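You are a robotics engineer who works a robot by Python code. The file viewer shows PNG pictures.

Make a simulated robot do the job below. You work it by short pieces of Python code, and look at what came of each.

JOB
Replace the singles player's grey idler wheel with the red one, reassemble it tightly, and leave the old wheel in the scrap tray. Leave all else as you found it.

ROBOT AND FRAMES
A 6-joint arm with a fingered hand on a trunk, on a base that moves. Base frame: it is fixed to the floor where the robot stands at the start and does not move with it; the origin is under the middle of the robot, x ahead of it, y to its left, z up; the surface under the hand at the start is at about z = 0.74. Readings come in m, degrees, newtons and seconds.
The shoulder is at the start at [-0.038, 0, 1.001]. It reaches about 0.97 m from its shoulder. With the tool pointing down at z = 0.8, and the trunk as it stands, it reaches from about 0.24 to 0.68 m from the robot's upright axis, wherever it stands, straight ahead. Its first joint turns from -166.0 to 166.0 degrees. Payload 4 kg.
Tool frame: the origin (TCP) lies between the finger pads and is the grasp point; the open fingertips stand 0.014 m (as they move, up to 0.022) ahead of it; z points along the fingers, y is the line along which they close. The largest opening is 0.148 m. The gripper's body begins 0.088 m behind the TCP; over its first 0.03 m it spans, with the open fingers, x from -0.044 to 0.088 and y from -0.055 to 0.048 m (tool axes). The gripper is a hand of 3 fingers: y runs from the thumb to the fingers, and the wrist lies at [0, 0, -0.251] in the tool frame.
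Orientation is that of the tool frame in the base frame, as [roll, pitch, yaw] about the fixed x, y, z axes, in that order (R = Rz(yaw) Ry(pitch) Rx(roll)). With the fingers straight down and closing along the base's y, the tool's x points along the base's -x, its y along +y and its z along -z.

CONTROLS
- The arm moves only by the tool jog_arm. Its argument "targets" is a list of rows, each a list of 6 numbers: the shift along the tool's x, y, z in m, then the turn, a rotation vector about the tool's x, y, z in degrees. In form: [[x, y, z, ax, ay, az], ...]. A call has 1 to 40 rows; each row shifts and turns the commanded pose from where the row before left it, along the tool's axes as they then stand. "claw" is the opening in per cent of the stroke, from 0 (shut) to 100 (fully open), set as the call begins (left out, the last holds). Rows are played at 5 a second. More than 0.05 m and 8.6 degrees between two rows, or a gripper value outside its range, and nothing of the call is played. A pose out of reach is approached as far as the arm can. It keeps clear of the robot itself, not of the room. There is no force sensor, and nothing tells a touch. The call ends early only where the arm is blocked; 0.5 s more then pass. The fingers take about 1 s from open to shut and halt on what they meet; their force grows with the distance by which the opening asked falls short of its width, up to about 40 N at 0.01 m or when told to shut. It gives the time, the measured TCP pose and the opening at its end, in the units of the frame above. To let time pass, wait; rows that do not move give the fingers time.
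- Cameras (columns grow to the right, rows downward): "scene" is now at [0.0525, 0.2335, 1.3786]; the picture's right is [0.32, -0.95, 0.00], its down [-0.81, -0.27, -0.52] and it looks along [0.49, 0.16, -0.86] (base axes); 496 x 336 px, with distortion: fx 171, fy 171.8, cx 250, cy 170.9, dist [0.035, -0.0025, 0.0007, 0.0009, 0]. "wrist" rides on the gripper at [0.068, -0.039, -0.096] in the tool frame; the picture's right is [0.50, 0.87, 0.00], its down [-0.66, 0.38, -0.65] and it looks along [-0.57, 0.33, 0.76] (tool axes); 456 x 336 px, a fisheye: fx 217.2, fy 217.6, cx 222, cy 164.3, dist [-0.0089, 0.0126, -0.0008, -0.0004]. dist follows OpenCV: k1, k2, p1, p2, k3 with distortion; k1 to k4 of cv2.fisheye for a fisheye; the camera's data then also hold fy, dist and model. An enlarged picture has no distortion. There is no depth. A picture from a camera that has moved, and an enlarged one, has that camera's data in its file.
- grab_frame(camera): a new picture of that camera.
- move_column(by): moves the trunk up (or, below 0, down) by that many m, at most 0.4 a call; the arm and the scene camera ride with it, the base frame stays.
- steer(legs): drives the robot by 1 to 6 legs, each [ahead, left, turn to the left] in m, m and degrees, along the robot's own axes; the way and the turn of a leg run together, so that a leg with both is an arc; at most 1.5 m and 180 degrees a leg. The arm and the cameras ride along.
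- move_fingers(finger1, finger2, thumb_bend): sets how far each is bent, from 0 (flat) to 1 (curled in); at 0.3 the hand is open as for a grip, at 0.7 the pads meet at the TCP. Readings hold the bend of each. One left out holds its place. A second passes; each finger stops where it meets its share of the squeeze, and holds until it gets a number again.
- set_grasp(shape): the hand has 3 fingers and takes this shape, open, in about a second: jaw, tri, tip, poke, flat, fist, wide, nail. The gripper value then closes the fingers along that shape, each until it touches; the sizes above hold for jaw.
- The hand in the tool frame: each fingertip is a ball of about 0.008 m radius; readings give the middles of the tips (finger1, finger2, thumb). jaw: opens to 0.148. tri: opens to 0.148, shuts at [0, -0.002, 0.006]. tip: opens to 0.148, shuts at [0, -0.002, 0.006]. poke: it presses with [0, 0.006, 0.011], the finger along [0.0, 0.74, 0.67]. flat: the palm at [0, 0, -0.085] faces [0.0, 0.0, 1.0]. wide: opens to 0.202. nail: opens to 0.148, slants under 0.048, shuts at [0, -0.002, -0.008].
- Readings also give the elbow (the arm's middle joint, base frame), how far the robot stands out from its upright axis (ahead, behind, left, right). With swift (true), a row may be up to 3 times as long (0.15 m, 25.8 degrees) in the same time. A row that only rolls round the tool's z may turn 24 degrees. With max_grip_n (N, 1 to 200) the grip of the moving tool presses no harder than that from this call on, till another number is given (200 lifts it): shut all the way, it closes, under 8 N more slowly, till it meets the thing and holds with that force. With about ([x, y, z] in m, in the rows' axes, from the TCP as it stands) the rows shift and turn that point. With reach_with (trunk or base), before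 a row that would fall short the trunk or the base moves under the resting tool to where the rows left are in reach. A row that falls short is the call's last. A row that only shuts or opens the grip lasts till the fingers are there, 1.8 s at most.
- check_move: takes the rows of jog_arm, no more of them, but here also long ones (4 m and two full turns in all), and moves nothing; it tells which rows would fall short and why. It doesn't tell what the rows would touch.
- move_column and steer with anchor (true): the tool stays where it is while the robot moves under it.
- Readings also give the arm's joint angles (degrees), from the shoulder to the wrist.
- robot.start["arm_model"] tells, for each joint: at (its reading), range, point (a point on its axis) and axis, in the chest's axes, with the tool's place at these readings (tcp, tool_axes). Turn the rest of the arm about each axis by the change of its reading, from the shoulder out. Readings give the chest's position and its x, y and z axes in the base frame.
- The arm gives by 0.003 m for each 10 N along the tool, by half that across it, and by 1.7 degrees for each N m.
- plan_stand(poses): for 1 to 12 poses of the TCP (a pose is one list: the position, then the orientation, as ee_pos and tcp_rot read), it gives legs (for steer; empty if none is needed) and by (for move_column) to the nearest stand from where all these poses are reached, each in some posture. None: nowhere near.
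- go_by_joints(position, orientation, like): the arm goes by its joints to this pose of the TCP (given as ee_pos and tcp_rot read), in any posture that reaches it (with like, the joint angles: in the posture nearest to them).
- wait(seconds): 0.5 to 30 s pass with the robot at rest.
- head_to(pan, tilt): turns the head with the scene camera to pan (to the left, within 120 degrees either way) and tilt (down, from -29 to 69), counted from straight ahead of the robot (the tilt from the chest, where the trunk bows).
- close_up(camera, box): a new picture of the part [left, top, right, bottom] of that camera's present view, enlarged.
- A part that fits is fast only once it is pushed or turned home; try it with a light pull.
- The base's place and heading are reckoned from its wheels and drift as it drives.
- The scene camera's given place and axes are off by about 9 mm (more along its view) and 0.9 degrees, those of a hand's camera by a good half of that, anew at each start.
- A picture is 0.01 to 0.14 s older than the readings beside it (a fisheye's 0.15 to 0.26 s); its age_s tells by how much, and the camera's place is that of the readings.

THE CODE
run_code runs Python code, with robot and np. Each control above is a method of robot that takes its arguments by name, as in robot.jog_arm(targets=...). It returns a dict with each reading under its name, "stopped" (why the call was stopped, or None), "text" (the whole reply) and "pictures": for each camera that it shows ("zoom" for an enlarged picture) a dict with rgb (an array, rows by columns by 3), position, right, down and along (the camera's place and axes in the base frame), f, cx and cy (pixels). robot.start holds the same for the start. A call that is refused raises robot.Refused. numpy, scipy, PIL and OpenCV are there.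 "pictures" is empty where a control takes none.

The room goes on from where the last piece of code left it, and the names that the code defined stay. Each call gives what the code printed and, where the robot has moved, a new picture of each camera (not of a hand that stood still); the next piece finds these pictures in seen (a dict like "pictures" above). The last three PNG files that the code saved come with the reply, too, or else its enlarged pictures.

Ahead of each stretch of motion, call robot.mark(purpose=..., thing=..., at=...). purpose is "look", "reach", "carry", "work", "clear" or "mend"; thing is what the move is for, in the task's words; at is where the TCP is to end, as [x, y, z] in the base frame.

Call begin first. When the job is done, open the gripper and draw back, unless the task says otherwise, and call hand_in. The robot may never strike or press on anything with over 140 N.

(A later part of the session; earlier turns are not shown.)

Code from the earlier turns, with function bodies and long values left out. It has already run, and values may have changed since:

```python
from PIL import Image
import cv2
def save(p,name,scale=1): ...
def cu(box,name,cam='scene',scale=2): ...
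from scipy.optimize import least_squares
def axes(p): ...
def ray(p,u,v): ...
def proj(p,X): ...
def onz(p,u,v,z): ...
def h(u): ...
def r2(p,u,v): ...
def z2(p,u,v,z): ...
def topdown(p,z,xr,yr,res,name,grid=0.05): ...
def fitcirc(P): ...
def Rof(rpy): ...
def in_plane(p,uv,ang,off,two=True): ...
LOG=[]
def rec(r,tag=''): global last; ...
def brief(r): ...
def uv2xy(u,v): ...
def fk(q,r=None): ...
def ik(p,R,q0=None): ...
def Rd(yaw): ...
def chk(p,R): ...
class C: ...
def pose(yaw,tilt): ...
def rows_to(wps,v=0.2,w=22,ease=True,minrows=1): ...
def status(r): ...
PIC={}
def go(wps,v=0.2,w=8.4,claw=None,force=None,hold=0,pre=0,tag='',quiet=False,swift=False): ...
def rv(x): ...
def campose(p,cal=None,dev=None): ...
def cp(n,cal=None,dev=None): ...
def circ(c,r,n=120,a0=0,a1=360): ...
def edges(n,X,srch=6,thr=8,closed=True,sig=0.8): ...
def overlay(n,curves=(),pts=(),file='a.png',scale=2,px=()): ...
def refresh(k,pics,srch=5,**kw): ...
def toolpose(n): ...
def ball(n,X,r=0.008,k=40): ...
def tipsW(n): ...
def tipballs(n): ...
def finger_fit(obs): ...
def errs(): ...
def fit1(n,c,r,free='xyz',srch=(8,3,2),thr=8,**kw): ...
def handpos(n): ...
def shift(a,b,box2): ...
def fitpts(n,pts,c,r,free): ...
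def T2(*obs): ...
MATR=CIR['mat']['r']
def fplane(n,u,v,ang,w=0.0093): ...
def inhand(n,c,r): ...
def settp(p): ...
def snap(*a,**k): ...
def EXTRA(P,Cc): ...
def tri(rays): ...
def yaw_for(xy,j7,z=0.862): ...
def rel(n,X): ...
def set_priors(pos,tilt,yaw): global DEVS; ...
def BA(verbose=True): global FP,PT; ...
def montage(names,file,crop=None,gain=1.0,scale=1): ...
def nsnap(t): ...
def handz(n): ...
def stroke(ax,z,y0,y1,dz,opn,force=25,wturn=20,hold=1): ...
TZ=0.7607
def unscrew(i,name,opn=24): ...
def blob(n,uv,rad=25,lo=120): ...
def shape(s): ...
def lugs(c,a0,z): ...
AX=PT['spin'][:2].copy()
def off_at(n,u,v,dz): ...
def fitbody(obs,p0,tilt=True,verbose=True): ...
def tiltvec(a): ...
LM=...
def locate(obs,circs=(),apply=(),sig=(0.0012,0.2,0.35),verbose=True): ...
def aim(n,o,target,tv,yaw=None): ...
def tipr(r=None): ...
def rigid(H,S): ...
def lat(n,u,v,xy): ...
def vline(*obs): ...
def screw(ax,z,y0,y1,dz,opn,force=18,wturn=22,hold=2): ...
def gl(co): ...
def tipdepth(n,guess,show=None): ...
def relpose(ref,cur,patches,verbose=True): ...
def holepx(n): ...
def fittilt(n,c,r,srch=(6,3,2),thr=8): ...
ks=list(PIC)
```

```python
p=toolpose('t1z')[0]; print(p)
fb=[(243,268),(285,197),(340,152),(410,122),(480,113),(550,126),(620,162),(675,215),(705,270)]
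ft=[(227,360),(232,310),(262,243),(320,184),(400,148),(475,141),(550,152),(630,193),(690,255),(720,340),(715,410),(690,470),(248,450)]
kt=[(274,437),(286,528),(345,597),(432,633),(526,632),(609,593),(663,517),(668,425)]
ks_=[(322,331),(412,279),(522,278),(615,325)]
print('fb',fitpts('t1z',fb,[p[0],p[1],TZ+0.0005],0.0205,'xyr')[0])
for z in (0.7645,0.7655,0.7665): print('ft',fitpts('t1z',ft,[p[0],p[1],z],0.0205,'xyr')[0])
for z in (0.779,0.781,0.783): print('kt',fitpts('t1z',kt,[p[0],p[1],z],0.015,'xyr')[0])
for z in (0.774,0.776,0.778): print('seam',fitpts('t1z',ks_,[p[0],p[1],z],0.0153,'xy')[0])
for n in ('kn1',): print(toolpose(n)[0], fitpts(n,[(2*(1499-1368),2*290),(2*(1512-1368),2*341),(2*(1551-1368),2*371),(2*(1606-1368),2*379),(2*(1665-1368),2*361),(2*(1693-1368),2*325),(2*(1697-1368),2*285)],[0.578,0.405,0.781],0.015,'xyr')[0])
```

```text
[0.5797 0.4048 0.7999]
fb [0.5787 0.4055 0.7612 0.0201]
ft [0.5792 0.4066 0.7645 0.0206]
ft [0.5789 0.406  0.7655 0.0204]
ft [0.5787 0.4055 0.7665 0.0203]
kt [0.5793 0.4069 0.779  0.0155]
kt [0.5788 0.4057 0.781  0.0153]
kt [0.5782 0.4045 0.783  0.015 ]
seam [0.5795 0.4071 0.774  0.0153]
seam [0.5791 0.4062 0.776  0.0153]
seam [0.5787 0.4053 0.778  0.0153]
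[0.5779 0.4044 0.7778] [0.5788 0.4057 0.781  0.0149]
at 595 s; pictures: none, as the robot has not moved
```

```python
go([((0.5760,0.4066,0.79),216),((0.5760,0.4066,0.7818),216)],v=[0.04,0.025],hold=1)
zz=last['ee_pos'][2]; print(zz); assert 0.7785<zz<0.7825
go([],claw=0,force=12,hold=3)
rr=np.linalg.norm(np.array(last['fingertips'])[:,:2],axis=1); print(rr,last['fingertips'])
snap('t2z','wrist',[170,100,270,200],'t2z.png')
```

```text
t595.7 cmd [0.576  0.4066 0.7818] yaw 216.0 err mm [ 3.3 -2.  -1.9] deg [ 0.3  0.1 -0.3] w 0.0434 J7 -104.2 chest [-0.0658, 0.1761, 1.0062]
0.7799
t597.6 cmd [0.576  0.4066 0.7818] yaw 216.0 err mm [ 3.3 -2.3 -1.5] deg [ 0.3  0.1 -0.3] w 0.0232 J7 -104.3 chest [-0.0658, 0.176, 1.0062]
[0.0212 0.0222 0.0188] [[0.0182, 0.0109, 0.0061], [-0.0191, 0.0113, 0.0062], [-0.0002, -0.0188, 0.0064]]
at 598 s; pictures: scene, wrist, t2z.png
```

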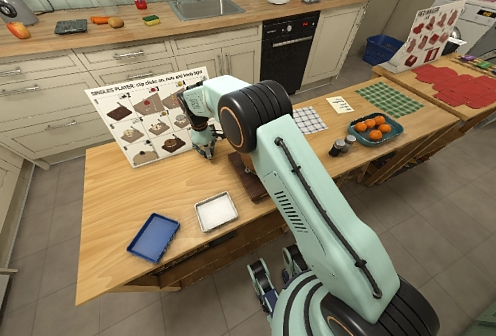

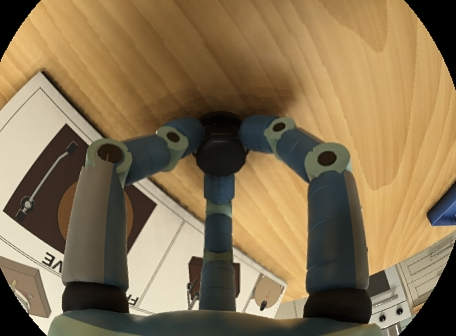

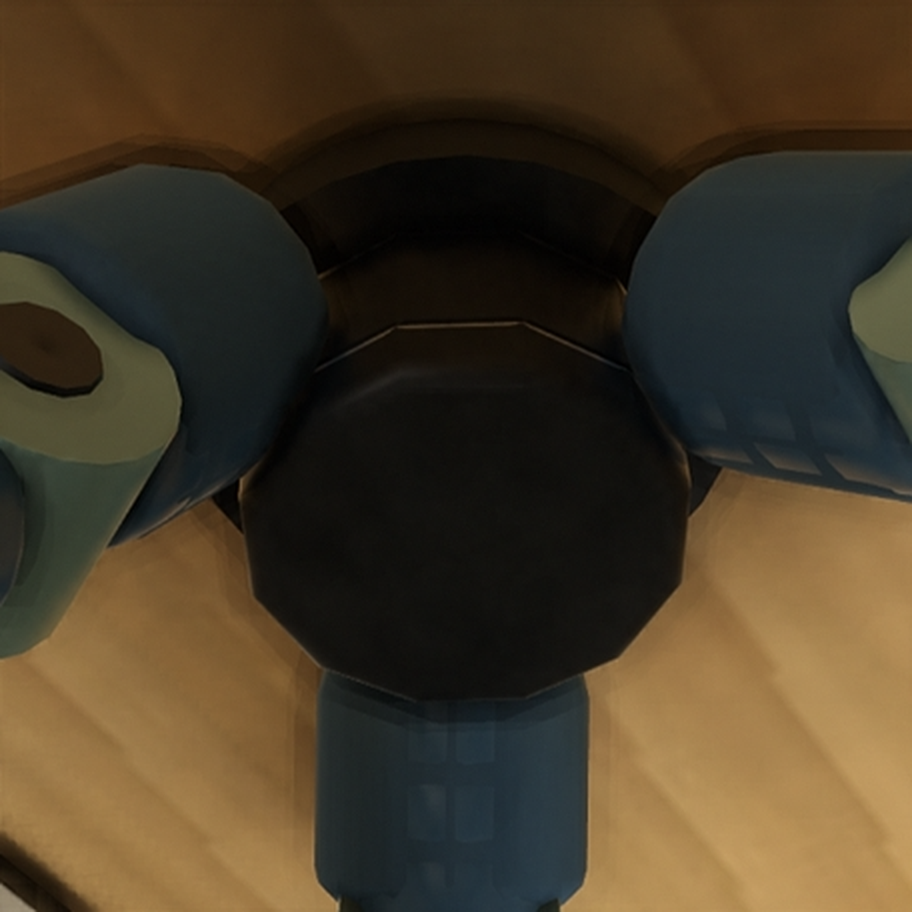

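```python
robot.mark(purpose='carry',thing='knob',at=[0.4342,0.1903,0.900])
go([((0.5760,0.4066,0.797),216),((0.565,0.39,0.885),224),((0.515,0.315,0.945),238),((0.4326,0.1922,0.948),256),((0.4326,0.1922,0.938),256)],v=[0.06,0.17,0.2,0.17,0.026],hold=3)
snap('t3z','wrist',[170,75,270,175],'t3z.png'); snap('t3s','scene',[254,138,278,162],'t3s.png'); snap('t3','wrist',[20,0,440,300])
```

```text
t601.4 cmd [0.4326 0.1922 0.938 ] yaw 256.0 err mm [ 1.8 -1.  -2.4] deg [-0.2 -0.  -0.4] w 0.0237 J7 -165.1 chest [-0.0658, 0.176, 1.0062]
at 601 s; pictures: scene, wrist, t3z.png, t3s.png
```

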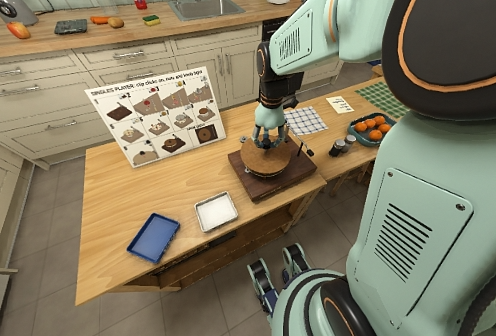

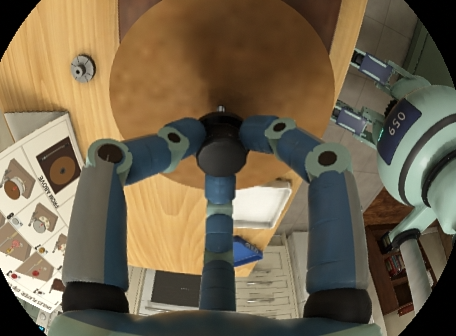

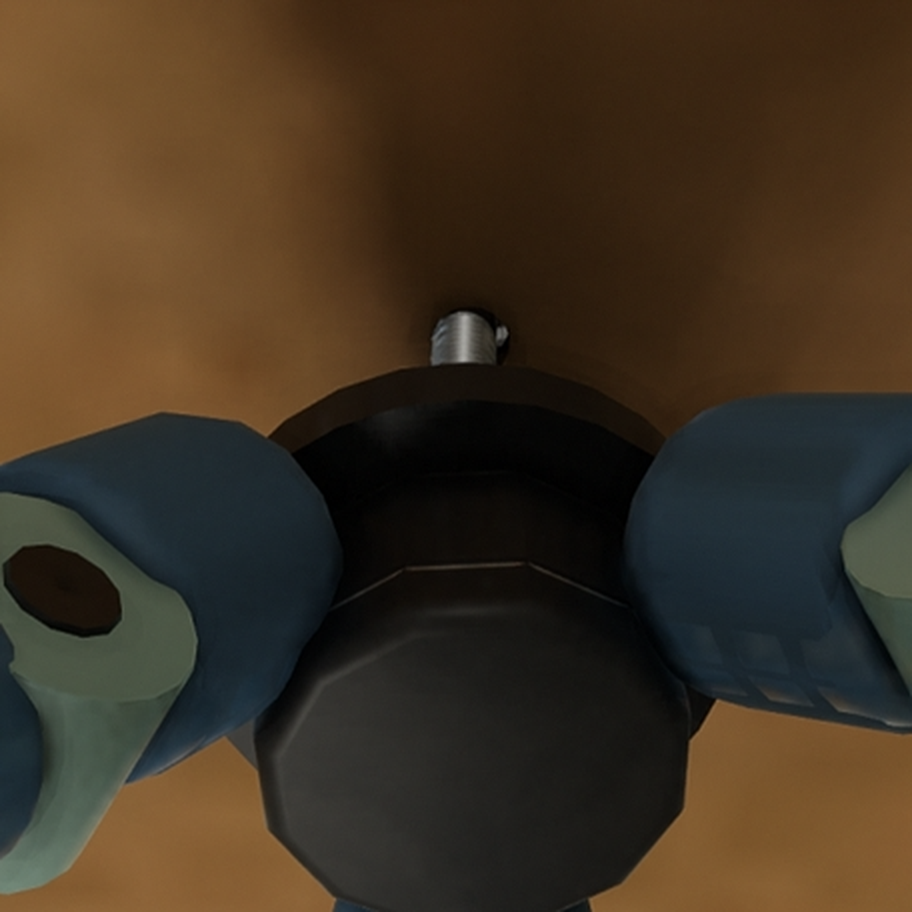

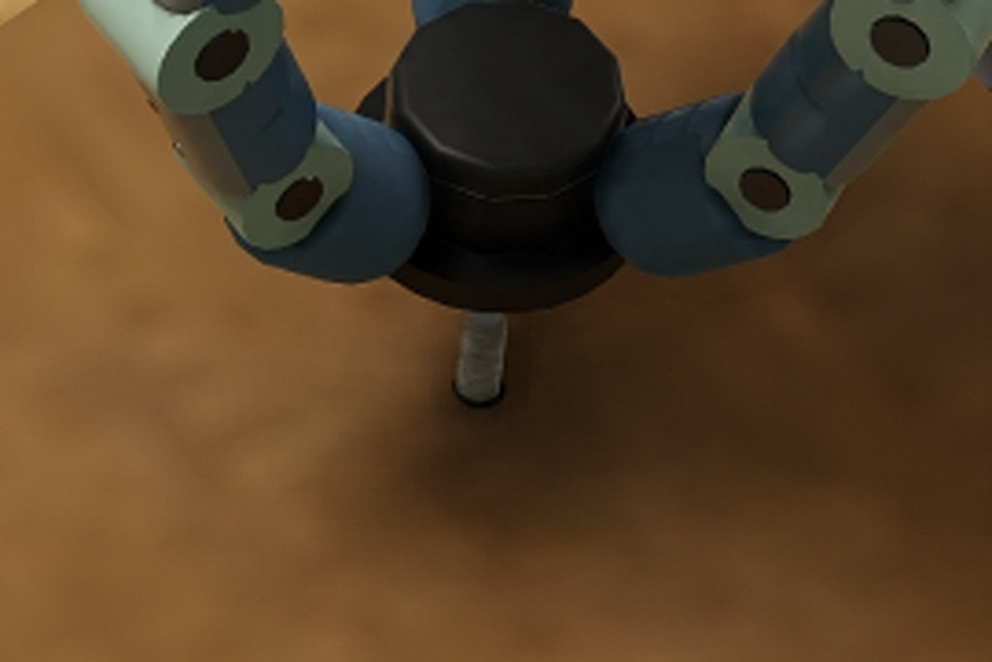

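```python
cm,r,e,k=fit1('t3',[*AX,0.8778],MATR); print('mat',cm,e,k)
dv=locate([('t3z',np.r_[AX,0.8778],464.5,338)],apply=['t3'],circs=[])
cm,r,e,k=fit1('t3',[*AX,0.8778],MATR); print('mat after',cm,e,k); 
sp=vline(('t3z',464,355),('t3s',483,350)); print('spindle',sp)
p=toolpose('t3z')[0]; print('TCP',p)
wb=[(272,435),(330,395),(390,372),(465,363),(540,371),(605,395),(662,436)]
wt=[(257,738),(270,832),(335,898),(622,884),(682,808),(691,712)]
sb=[(388,277),(420,297),(460,310),(500,312),(540,307),(580,293),(622,265)]
stp=[(392,74),(420,28),(465,3),(520,0),(575,15),(612,55),(623,100)]
for tl in (True,False):
    o,a=fitbody([('t3z',0.0202,0.0003,wb),('t3z',0.0151,0.0205,wt),('t3s',0.0202,0.0003,sb),('t3s',0.0151,0.0205,stp)],p-[0,0,0.0186],tilt=tl); print(o,a)
print('lateral only: bottom',vline(('t3z',467,440),('t3s',499,250)),'top',vline(('t3z',474,750),('t3s',507.5,85)))
```

```text
mat [0.4339 0.1904 0.8785] 0.06 99
dev mm [ 0.16 -0.37 -0.19] deg [-0.01 -0.    0.  ] res 0.0
mat after [0.434  0.19   0.8783] 0.06 99
spindle [0.4343 0.1898]
TCP [0.434  0.1909 0.9347]
rms mm 0.29 max 1.06 origin rel [ -1.1   1.7 -16.6] tilt deg [-1.5 -2.9]
[0.433  0.1927 0.9181] [-0.0262 -0.0513  0.9983]
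rms mm 0.335 max 1.12 origin rel [ -1.4   1.1 -16.5] tilt deg [0. 0.]
[0.4326 0.1921 0.9181] [0. 0. 1.]
lateral only: bottom [0.434  0.1893] top [0.4324 0.1916]
at 601 s; pictures: none, as the robot has not moved
```

```python
def latfit(obs,z,r):
    out=[]
    for n,pts in obs:
        c=fitpts(n,pts,[*AX,z],r,'xy')[0][:3]
        x=np.r_[AX,z,r]; q=cp(n); o=q['position']; D=np.array([r2(q,*a)[1] for a in pts])
        def f(y):
            t=(z-o[2])/D[:,2]; P=o+D*t[:,None]; return (np.linalg.norm(P[:,:2]-y[:2],axis=1)-r)*1e3
        c=np.r_[least_squares(f,x[:2],x_scale=1e-3).x,z]; uv=proj(q,c[None])[0]*2+0.5; out.append((n,*uv)); print(n,c.round(4),uv.round(1))
    return vline(*out),T2(*out)
print(latfit([('t3z',wb),('t3s',sb)],0.9165,0.0202))
print(latfit([('t3z',wt),('t3s',stp)],0.9370,0.0151))
snap('t3t','scene',[258,136,274,152],'t3t.png')
```

```text
t3z [0.4326 0.1931 0.9165] [468.1 602. ]
t3s [0.4343 0.1914 0.9165] [490.6 194. ]
(array([0.4329, 0.1919]), (array([0.4329, 0.192 , 0.9182]), array([0.05, 0.05])))
t3z [0.432  0.1935 0.937 ] [472.2 775.5]
t3s [0.4336 0.191  0.937 ] [507.6  85.8]
(array([0.4326, 0.1915]), (array([0.4322, 0.1919, 0.9388]), array([0.25, 0.25])))
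at 601 s; pictures: t3t.png
```

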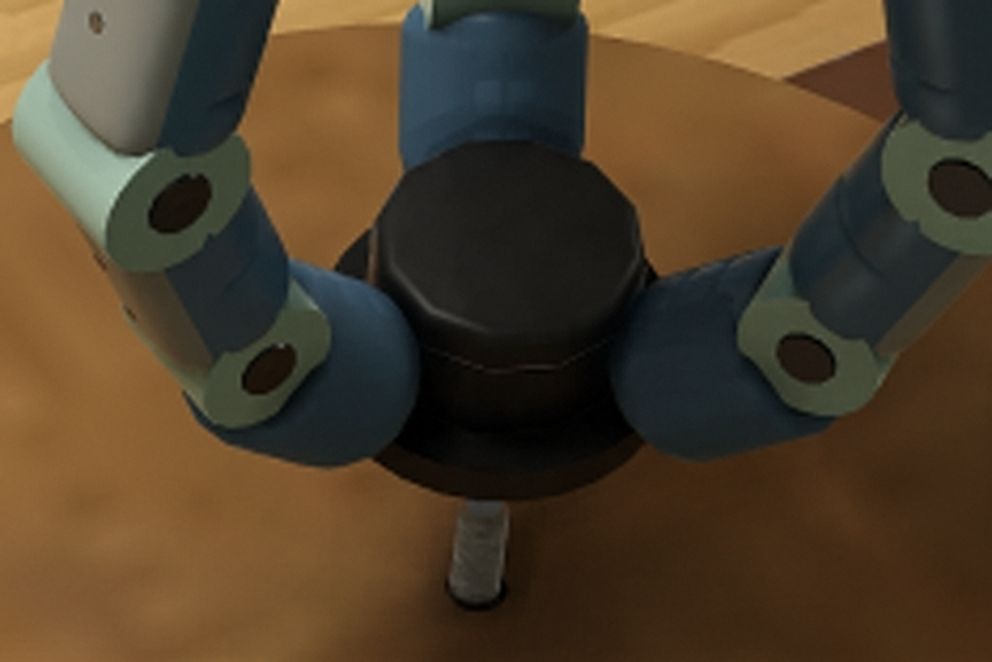

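```python
go([((0.4340,0.1902,0.925),256),((0.4340,0.1902,0.9158),256)],v=[0.03,0.018],hold=3)
snap('t4z','wrist',[170,100,270,200]); snap('t4s','scene',[254,140,278,164],'t4s.png'); snap('t4','wrist',[20,0,440,300])
cm4,r,e,k=fit1('t4',[*AX,0.8783],MATR); print('mat',cm4,e,k,toolpose('t4')[0])
Image.fromarray(np.clip(PIC['t4z']['rgb']*1.5,0,255).astype(np.uint8)).resize((912,912),Image.BICUBIC).save('a.png')
```

```text
t603.3 cmd [0.434  0.1902 0.9158] yaw 256.0 err mm [ 2.1 -1.1 -2.5] deg [-0.2 -0.  -0.4] w 0.0238 J7 -165.4 chest [-0.0658, 0.176, 1.0062]
mat [0.4329 0.1907 0.8781] 0.05 99 [0.4364 0.1898 0.9125]
at 603 s; pictures: scene, wrist, t4s.png, a.png
```

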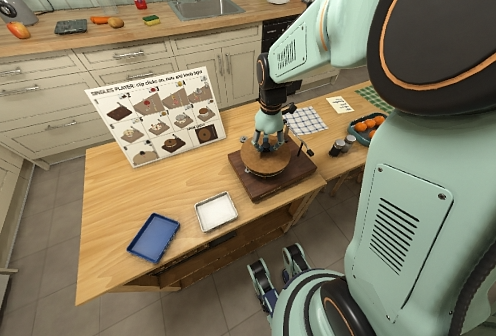

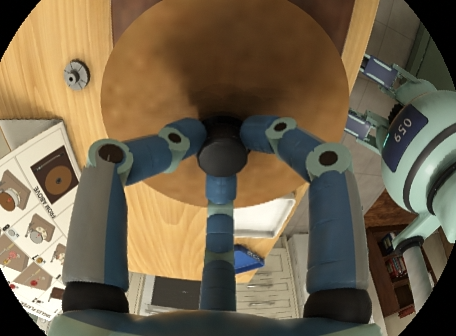

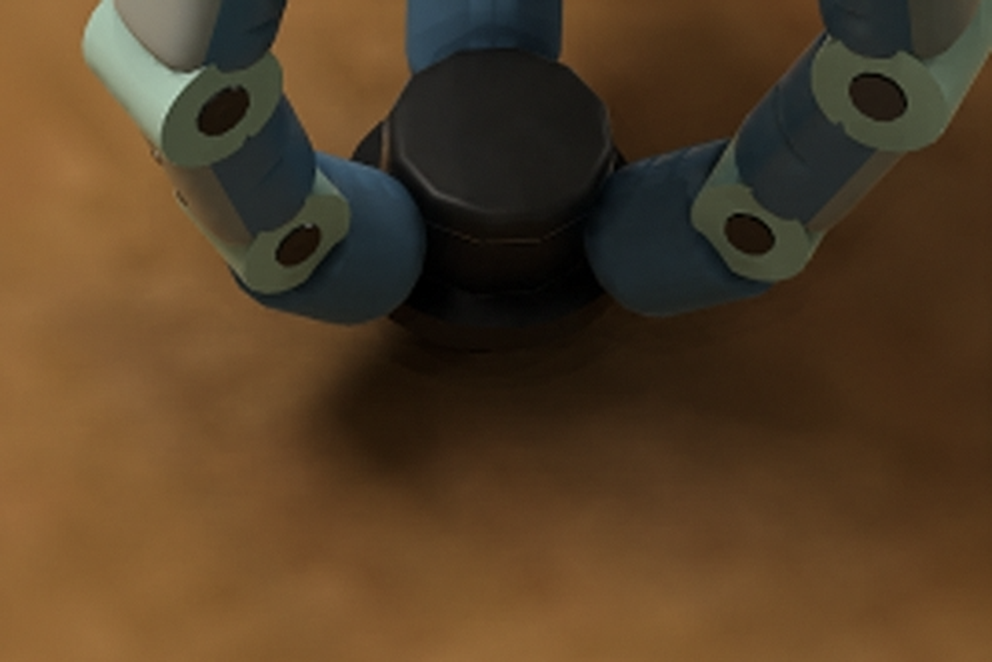

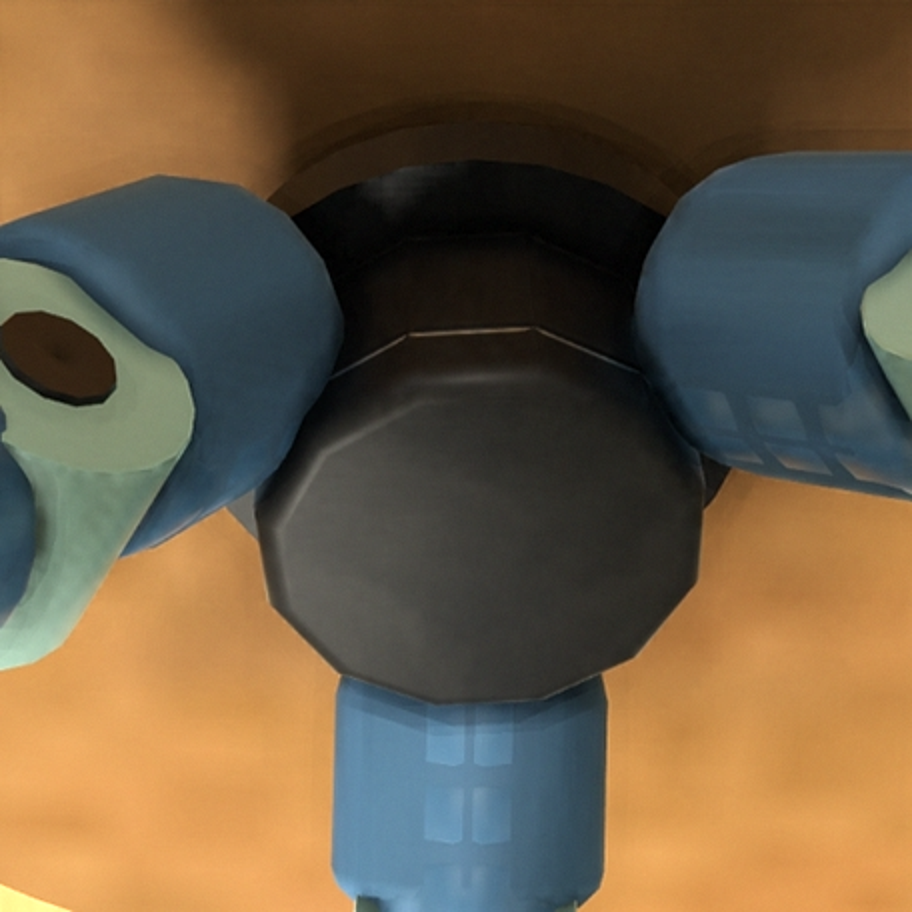

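```python
dvx=np.r_[cm-cm4,0,0,0]; PIC['t4z']['dev']=dvx; PIC['t4']['dev']=dvx; print(dvx*1e3, toolpose('t4')[0], PIC['t4']['ee'][0], PIC['t3']['ee'][0], PIC['t4']['tp'], PIC['t3']['tp'])
wb4=[(268,201),(330,158),(400,130),(470,121),(545,129),(615,155),(680,200)]
wt4=[(257,512),(270,605),(340,675),(437,703),(543,699),(635,657),(698,578),(703,480)]
sb4=[(390,318),(420,337),(460,349),(495,351),(535,346),(575,331),(612,305)]
st4=[(390,116),(416,72),(462,49),(514,47),(568,62),(602,100),(612,143)]
print(latfit([('t4z',wb4),('t4s',sb4)],0.8960,0.0202))
print(latfit([('t4z',wt4),('t4s',st4)],0.9165,0.0151))
```

```text
[ 1.0918 -0.6595  0.1791  0.      0.      0.    ] [0.4375 0.1891 0.9127] [0.4361 0.1891 0.9133] [0.4344 0.1912 0.9356] [0.4364 0.1898 0.9125] [0.4339 0.1913 0.9348]
t4z [0.4357 0.1905 0.896 ] [475.5 371.4]
t4s [0.4357 0.1898 0.896 ] [486.1 234.3]
(array([0.436 , 0.1897]), (array([0.4356, 0.1901, 0.8963]), array([0.27, 0.27])))
t4z [0.4355 0.1902 0.9165] [478.8 543.1]
t4s [0.4352 0.1897 0.9165] [500.5 131. ]
(array([0.4357, 0.1895]), (array([0.4354, 0.1898, 0.9166]), array([0.24, 0.24])))
at 603 s; pictures: none, as the robot has not moved
```

```python
go([((0.4327,0.1904,0.9142),256)],v=0.006,hold=3)
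snap('t5z','wrist',[170,100,270,200]); snap('t5s','scene',[254,140,278,164]); snap('t5','wrist',[20,0,440,300])
cm5,r,e,k=fit1('t5',[*AX,0.8783],MATR); dvx=np.r_[cm-cm5,0,0,0]; PIC['t5z']['dev']=dvx; PIC['t5']['dev']=dvx; print(toolpose('t5')[0])
sw,cw=shift('t4z','t5z',[280,300,700,720]); ss,cs=shift('t4s','t5s',[380,40,620,260]); print(sw,cw,ss,cs)
print(latfit([('t5z',np.array(wb4)+2*sw),('t5s',np.array(sb4)+2*ss)],0.8945,0.0202))
```

```text
t604.4 cmd [0.4327 0.1904 0.9142] yaw 256.0 err mm [ 3.5 -0.9 -1. ] deg [-0.2 -0.  -0.4] w 0.0244 J7 -165.3 chest [-0.0658, 0.1761, 1.0062]
[0.4365 0.1894 0.9116]
[0.14 0.03] 0.999 [-0.35  5.39] 0.996
t5z [0.4346 0.1909 0.8945] [475.7 370.5]
t5s [0.4351 0.19   0.8945] [485.5 245.1]
(array([0.4349, 0.19  ]), (array([0.4347, 0.1903, 0.8952]), array([0.17, 0.17])))
at 604 s; pictures: scene, wrist, 852_zoom.png, 853_zoom.png, 854_zoom.png
```

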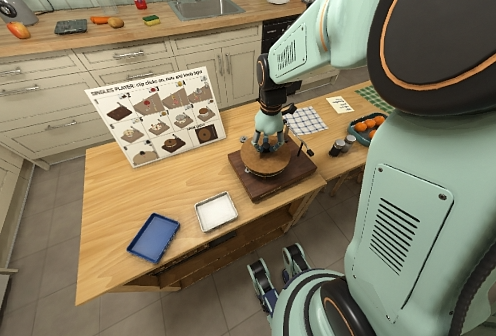

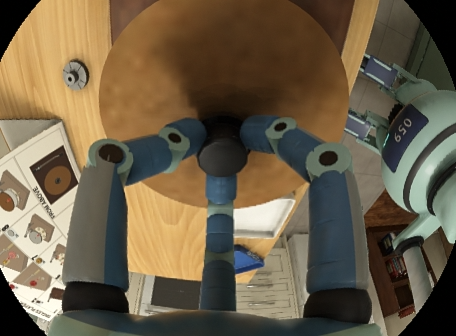

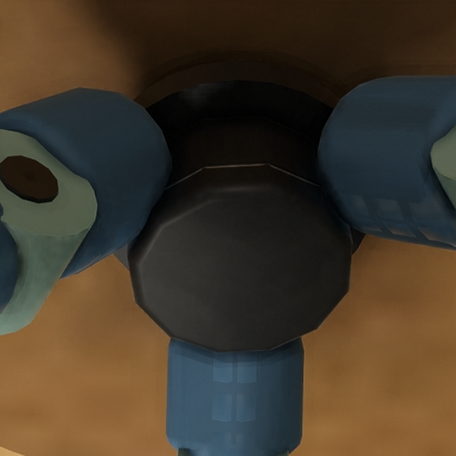

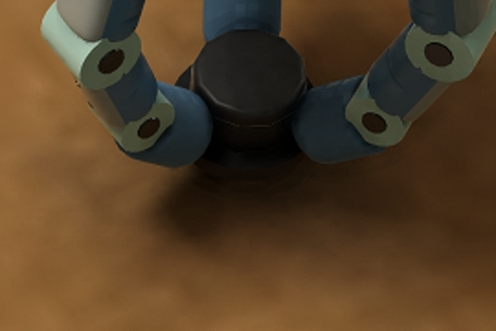

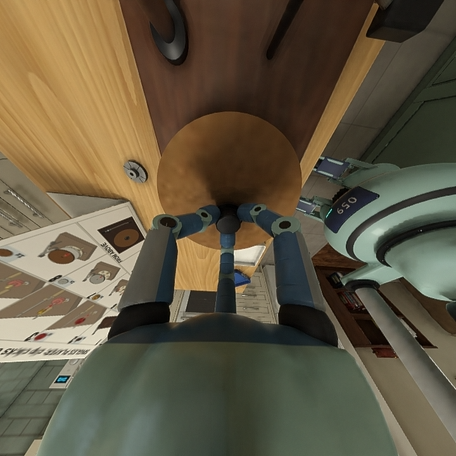

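```python
def knobz(t,show=False):
    snap(t+'z','wrist',[170,100,270,200]); snap(t+'s','scene',[254,140,278,164]); snap(t,'wrist',[20,0,440,300])
    c_,r,e,k=fit1(t,[*AX,0.8783],MATR); dvx=np.r_[cm-c_,0,0,0]; PIC[t+'z']['dev']=dvx; PIC[t]['dev']=dvx
    print(t,'TCP by mat',toolpose(t)[0].round(4),e,k)
go([((0.4323,0.1904,0.911),256),((0.4323,0.1904,0.9030),256)],v=[0.008,0.012],hold=2,quiet=False)
knobz('t6'); print(shift('t4z','t6z',[280,300,700,720]))
assert toolpose('t6')[0][2]<0.9045
go([((0.4323,0.1904,0.8985),256)],v=0.01,hold=3)
knobz('t7'); print(shift('t4z','t7z',[280,300,700,720]))
montage(['t7z'],'a.png',gain=1.6,scale=1.3); montage(['t7s'],'b.png',gain=1.6,scale=1.5)
```

```text
t606.3 cmd [0.4323 0.1904 0.903 ] yaw 256.0 err mm [ 1.8  0.3 -3.3] deg [-0.2 -0.  -0.4] w 0.0236 J7 -165.5 chest [-0.0657, 0.1761, 1.0062]
t6 TCP by mat [0.4346 0.1886 0.9002] 0.06 104
(array([-5.61,  2.49], dtype=float32), 0.954)
t607.6 cmd [0.4323 0.1904 0.8985] yaw 256.0 err mm [ 2.1 -1.3 -0.3] deg [-0.2  0.1 -0.3] w 0.0232 J7 -165.6 chest [-0.066, 0.1761, 1.0062]
t7 TCP by mat [0.4347 0.189  0.8976] 0.06 104
(array([-10.81,  -0.56], dtype=float32), 0.863)
at 608 s; pictures: scene, wrist, a.png, b.png
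```

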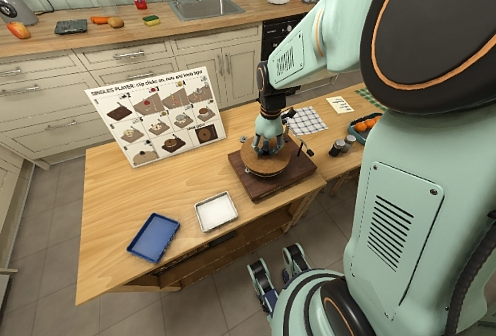

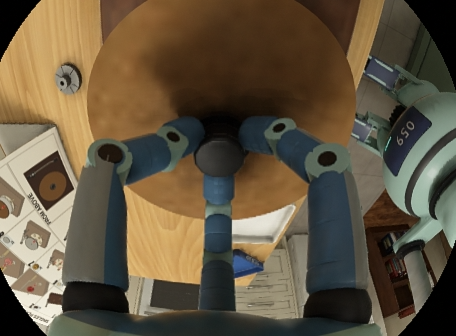

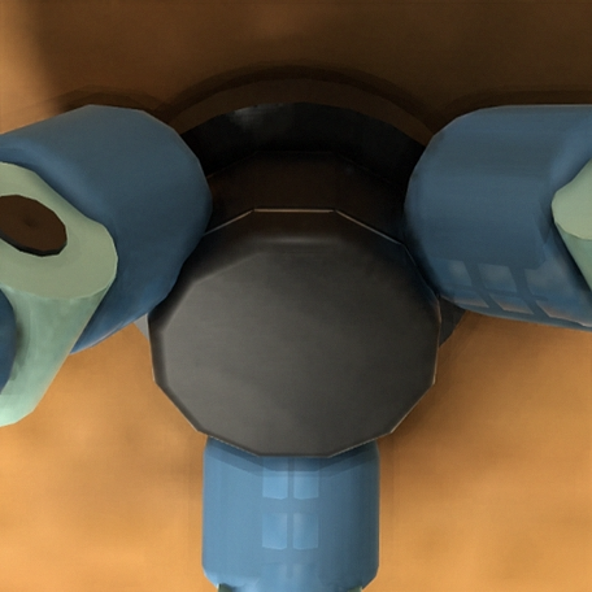

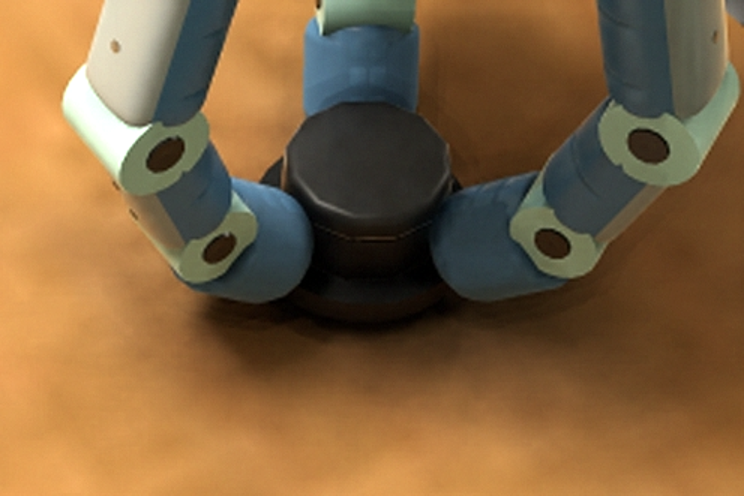

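```python
robot.mark(purpose='work',thing='knob: screw on',at=[0.4342,0.1903,0.896])
AK=(0.4327,0.1912)
go([((*AK,0.8982),196),((*AK,0.8975),-74)],w=21,swift=True,hold=2)
knobz('t8'); print(last['fingertips'])
Image.fromarray(np.clip(np.hstack([PIC['t7s']['rgb'][:,100:400],PIC['t8s']['rgb'][:,100:400],PIC['t8z']['rgb'][40:371]])*1.6,0,255).astype(np.uint8)).resize((1584,497),Image.BICUBIC).save('a.png')
```

```text
t611.3 cmd [0.4327 0.1912 0.8975] yaw -74.0 err mm [ 1.5 -1.2  0. ] deg [-0.3 -0.1  0. ] w 0.0239 J7 164.5 chest [-0.0661, 0.1761, 1.0062]
t8 TCP by mat [0.435  0.1895 0.8965] 0.09 90
[[0.0176, 0.0097, 0.0052], [-0.0175, 0.011, 0.0068], [0.0006, -0.0187, 0.0066]]
at 611 s; pictures: scene, wrist, a.png
```

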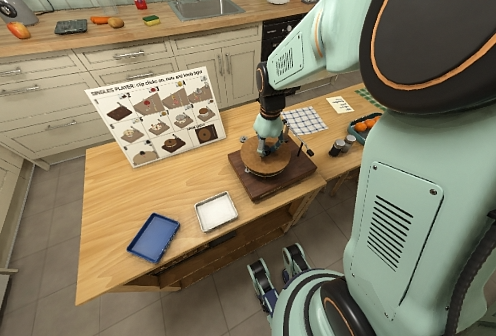

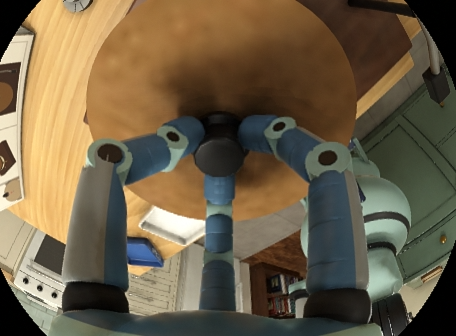

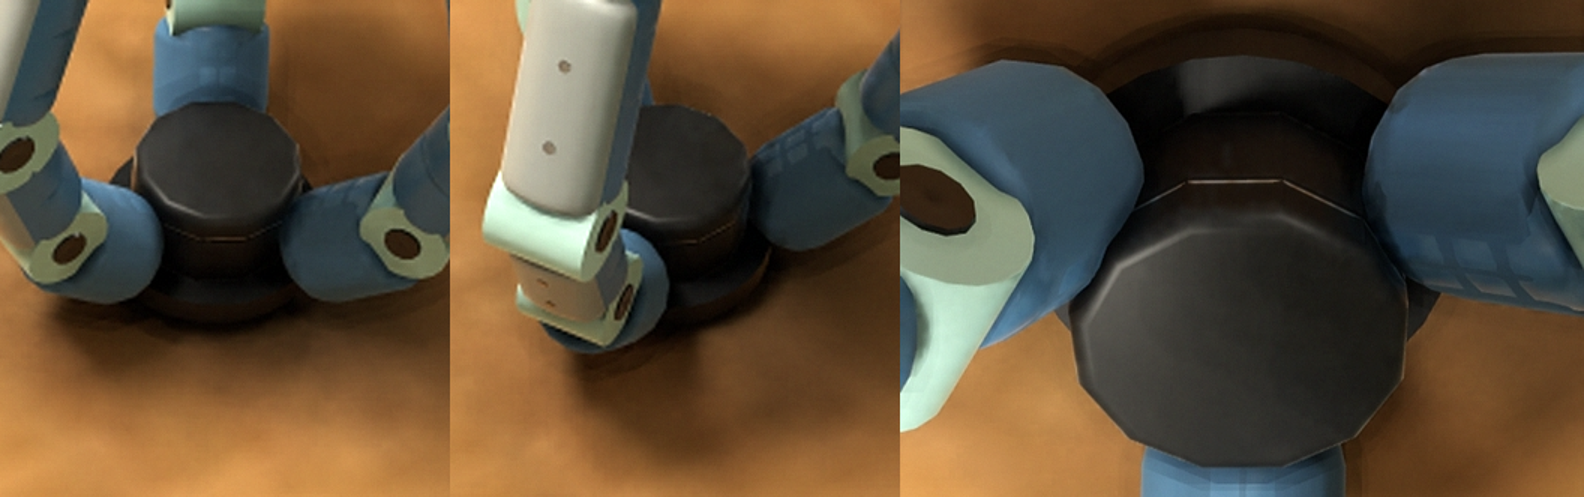

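```python
screw(AK,0.8995,256,-74,-0.0014,29,force=16,hold=0)
screw(AK,0.8985,256,-74,-0.0012,29,force=18); knobz('t9'); snap('t9p','scene',[222,125,322,205]); print(last['fingertips'])
Image.fromarray(np.clip(np.hstack([PIC['t8s']['rgb'][:,100:400],PIC['t9s']['rgb'][:,100:400],PIC['t9z']['rgb'][40:371]])*1.6,0,255).astype(np.uint8)).resize((1584,497),Image.BICUBIC).save('a.png')
```

```text
grip [0.4347, 0.1903, 0.8974] [0.0212 0.0208 0.019 ]
t619.9 cmd [0.4327 0.1912 0.8981] yaw -74.0 err mm [ 1.8 -0.4 -1.4] deg [-0.2  0.1 -0.3] w 0.0237 J7 164.8 chest [-0.066, 0.1759, 1.0062]
grip [0.4345, 0.1911, 0.8965] [0.0222 0.0216 0.0231]
t629.3 cmd [0.4327 0.1912 0.8973] yaw -74.0 err mm [-1.  0. -1.] deg [0.5 0.7 0. ] w 0.0233 J7 163.7 chest [-0.0678, 0.1768, 1.0074]
t9 TCP by mat [0.433  0.1909 0.8956] 0.06 91
[[0.0178, 0.008, 0.004], [-0.0127, 0.0107, 0.0083], [0.0006, -0.0213, 0.0052]]
at 629 s; pictures: scene, wrist, a.png
```

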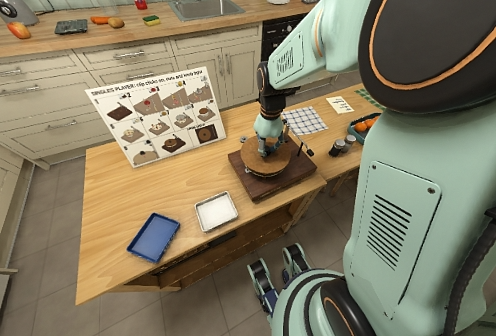

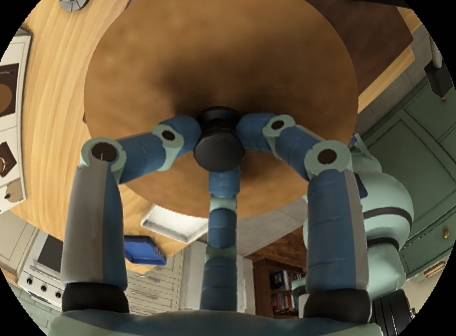

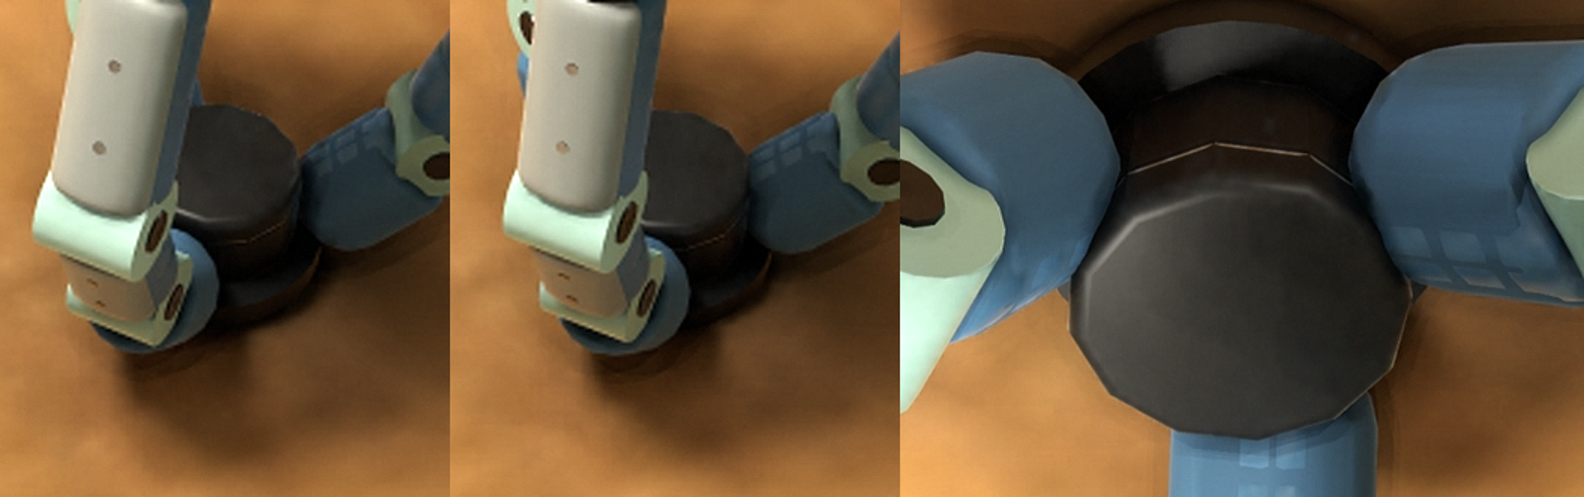

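```python
go([((*AK,0.8990),-74),((*AK,0.8990),-74),((*AK,0.8990),9.5)],claw=29,w=20,swift=True,hold=3)
knobz('ta'); snap('tap','scene',[222,125,322,205]); 
print('player',shift('p8s','tap',[300,520,600,640]),shift('p8s','tap',[130,230,220,420]),'table',shift('p8s','tap',[0,20,120,160]))
q7=PIC['s7k']; 
def like(n,ref):
    """re-render picture n in the view of ref (same camera centre assumed)"""
    a,b=cp(ref),cp(n); H_,W_=a['rgb'].shape[:2]; uu,vv=np.meshgrid(np.arange(W_),np.arange(H_))
    d=np.array(a['along'])+((uu-a['cx'])/a['f'])[...,None]*np.array(a['right'])+((vv-a['cy'])/a['f'])[...,None]*np.array(a['down'])
    o=np.array(a['position']); X=o+d*((0.8783-o[2])/d[...,2])[...,None]; uv=proj(b,X.reshape(-1,3)).reshape(H_,W_,2).astype(np.float32)
    return cv2.remap(b['rgb'],uv[...,0],uv[...,1],cv2.INTER_CUBIC)
snap('tak','scene',[244,134,290,178])
Image.fromarray(np.clip(np.hstack([like('s7k','tas')[:,100:400],PIC['tas']['rgb'][:,100:400]])*1.5,0,255).astype(np.uint8)).resize((1500,827),Image.BICUBIC).save('a.png')
montage(['taz'],'b.png',gain=1.6,scale=1.5)
```

```text
t631.4 cmd [0.4327 0.1912 0.899 ] yaw 9.5 err mm [ 2.7 -1.1 -3.9] deg [-0.2  0.1 -0.3] w 0.0443 J7 81.0 chest [-0.0649, 0.1768, 1.0068]
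ta TCP by mat [0.4356 0.19   0.8945] 0.05 98
player (array([0.15, 0.  ], dtype=float32), 0.999) (array([0.2 , 0.12], dtype=float32), 0.997) table (array([ 0.07, -0.02], dtype=float32), 1.0)
at 631 s; pictures: scene, wrist, a.png, b.png
```

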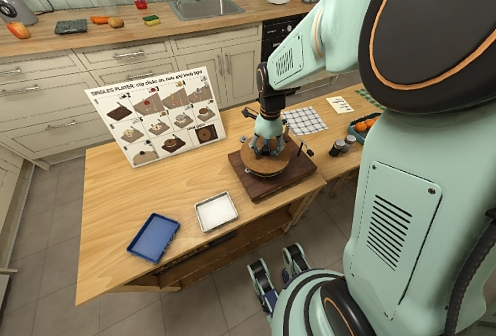

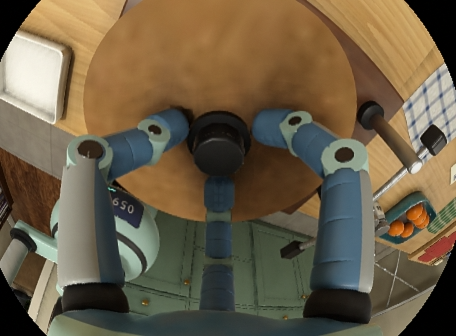

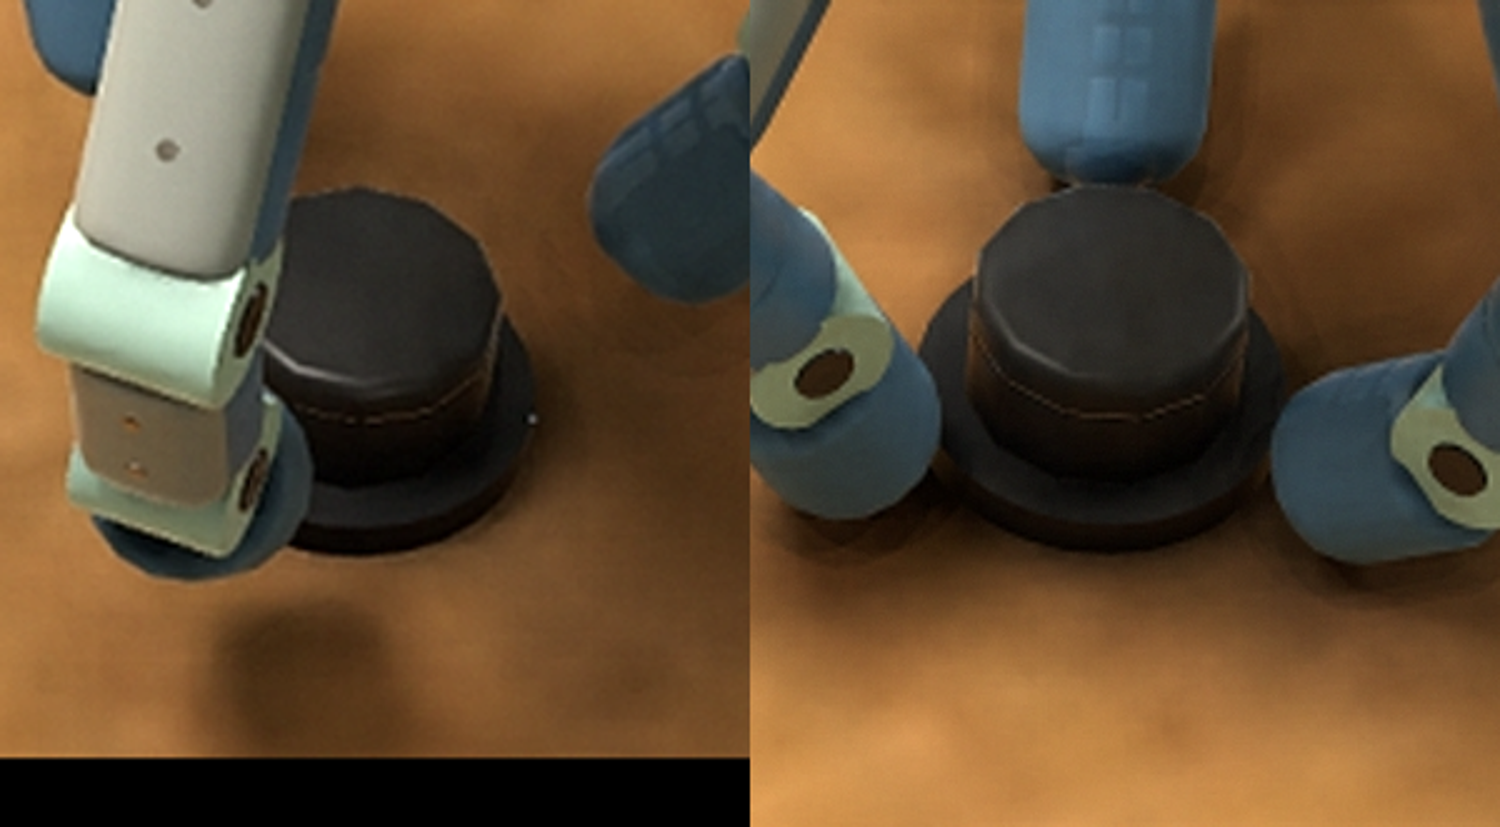

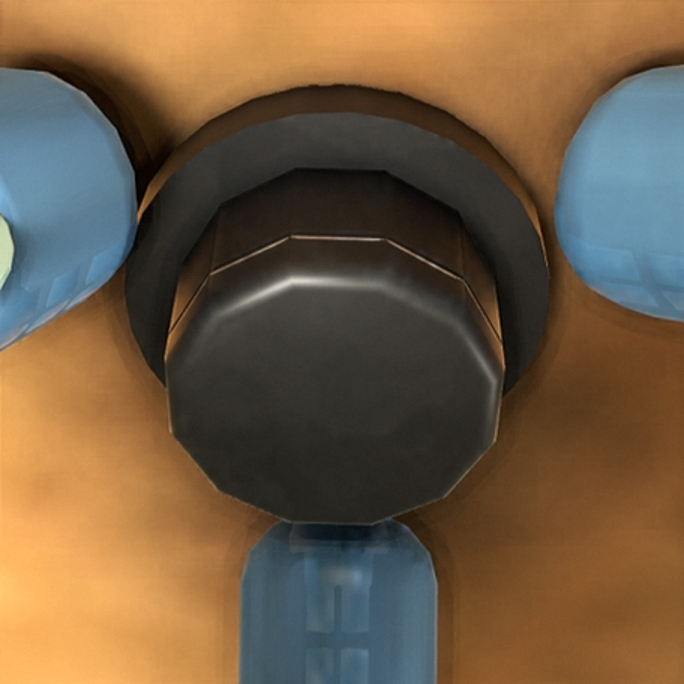

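```python
robot.mark(purpose='work',thing='knob: tighten',at=[0.4342,0.1903,0.896])
go([((0.4322,0.1912,0.9010),9.5)],v=0.01,hold=1,quiet=False)
go([],claw=0,force=28,hold=2); snap('tbz','wrist',[170,100,270,200]); print(last['fingertips'])
go([((0.4324,0.1912,0.9005),-15.5)],w=7,swift=True,hold=2); snap('tcz','wrist',[170,100,270,200]); print(last['fingertips']); snap('tcp_','scene',[222,125,322,205])
montage(['tbz','tcz'],'a.png',crop=(50,30,410,400),gain=1.7,scale=2.2)
print('player',shift('p8s','tcp_',[300,520,600,640]),shift('p8s','tcp_',[130,230,220,420]),'table',shift('p8s','tcp_',[0,20,120,160]))
```

```text
t632.1 cmd [0.4322 0.1912 0.901 ] yaw 9.5 err mm [ 2.8 -1.9 -4.2] deg [-0.2  0.1 -0.4] w 0.0443 J7 81.0 chest [-0.0649, 0.1769, 1.0068]
t634.2 cmd [0.4322 0.1912 0.901 ] yaw 9.5 err mm [ 2.  -2.2 -4.2] deg [-0.3  0.1 -0.4] w 0.0278 J7 81.2 chest [-0.0644, 0.1769, 1.0068]
[[0.0147, 0.0096, 0.0042], [-0.0157, 0.0087, 0.0048], [-0.0001, -0.0201, 0.0048]]
t635.6 cmd [0.4324 0.1912 0.9005] yaw -15.5 err mm [ 1.3 -2.7 -5.1] deg [-0.3 -0.  -0.4] w 0.0278 J7 106.3 chest [-0.0646, 0.1768, 1.0068]
[[0.0158, 0.0102, 0.0029], [-0.0151, 0.0101, 0.0045], [-0.0001, -0.0201, 0.0048]]
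player (array([0.21, 0.15], dtype=float32), 0.999) (array([0.21, 0.14], dtype=float32), 0.997) table (array([ 0.12, -0.  ], dtype=float32), 1.0)
at 636 s; pictures: scene, wrist, a.png
```

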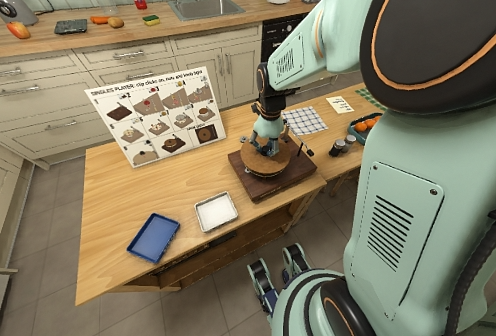

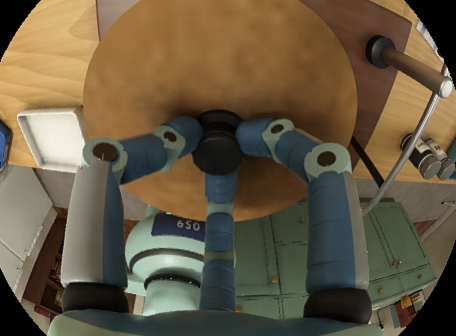

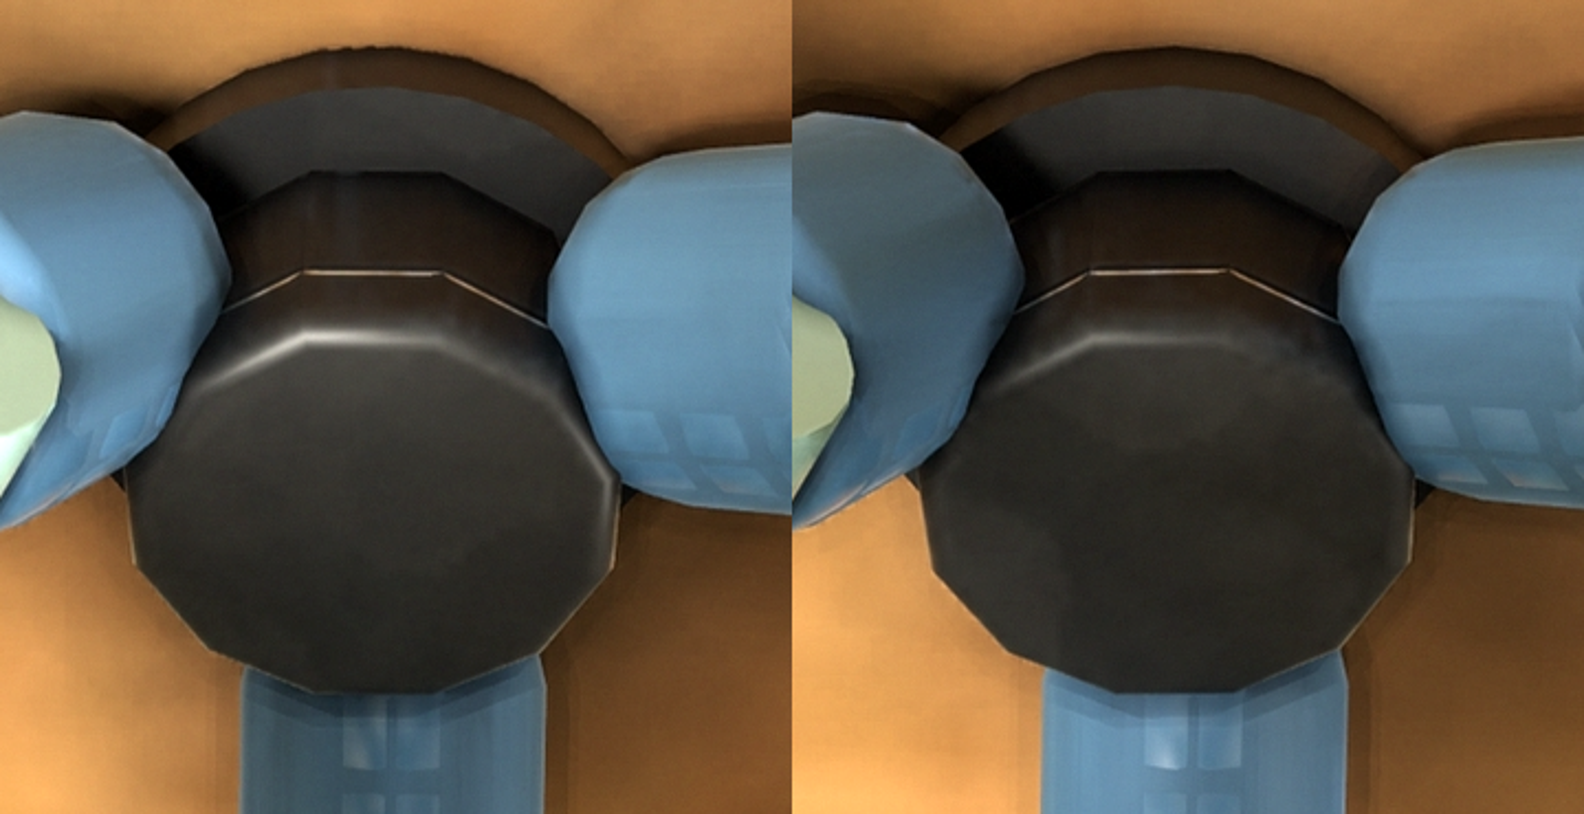

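```python
AK=(0.4326,0.1918)
go([((*AK,0.9000),-70.5)],w=14,swift=True,hold=2); snap('tdz','wrist',[170,100,270,200]); print(last['fingertips'])
montage(['tcz','tdz'],'a.png',crop=(50,30,410,400),gain=1.7,scale=1.8)
```

```text
t637.0 cmd [0.4326 0.1918 0.9   ] yaw -70.5 err mm [ 0.  -1.7 -3.9] deg [ 0.1  0.1 -0.2] w 0.0278 J7 160.9 chest [-0.0647, 0.1768, 1.0068]
[[0.0164, 0.0098, 0.0056], [-0.0148, 0.0106, 0.0054], [-0.0001, -0.0201, 0.0048]]
at 637 s; pictures: scene, wrist, a.png
```

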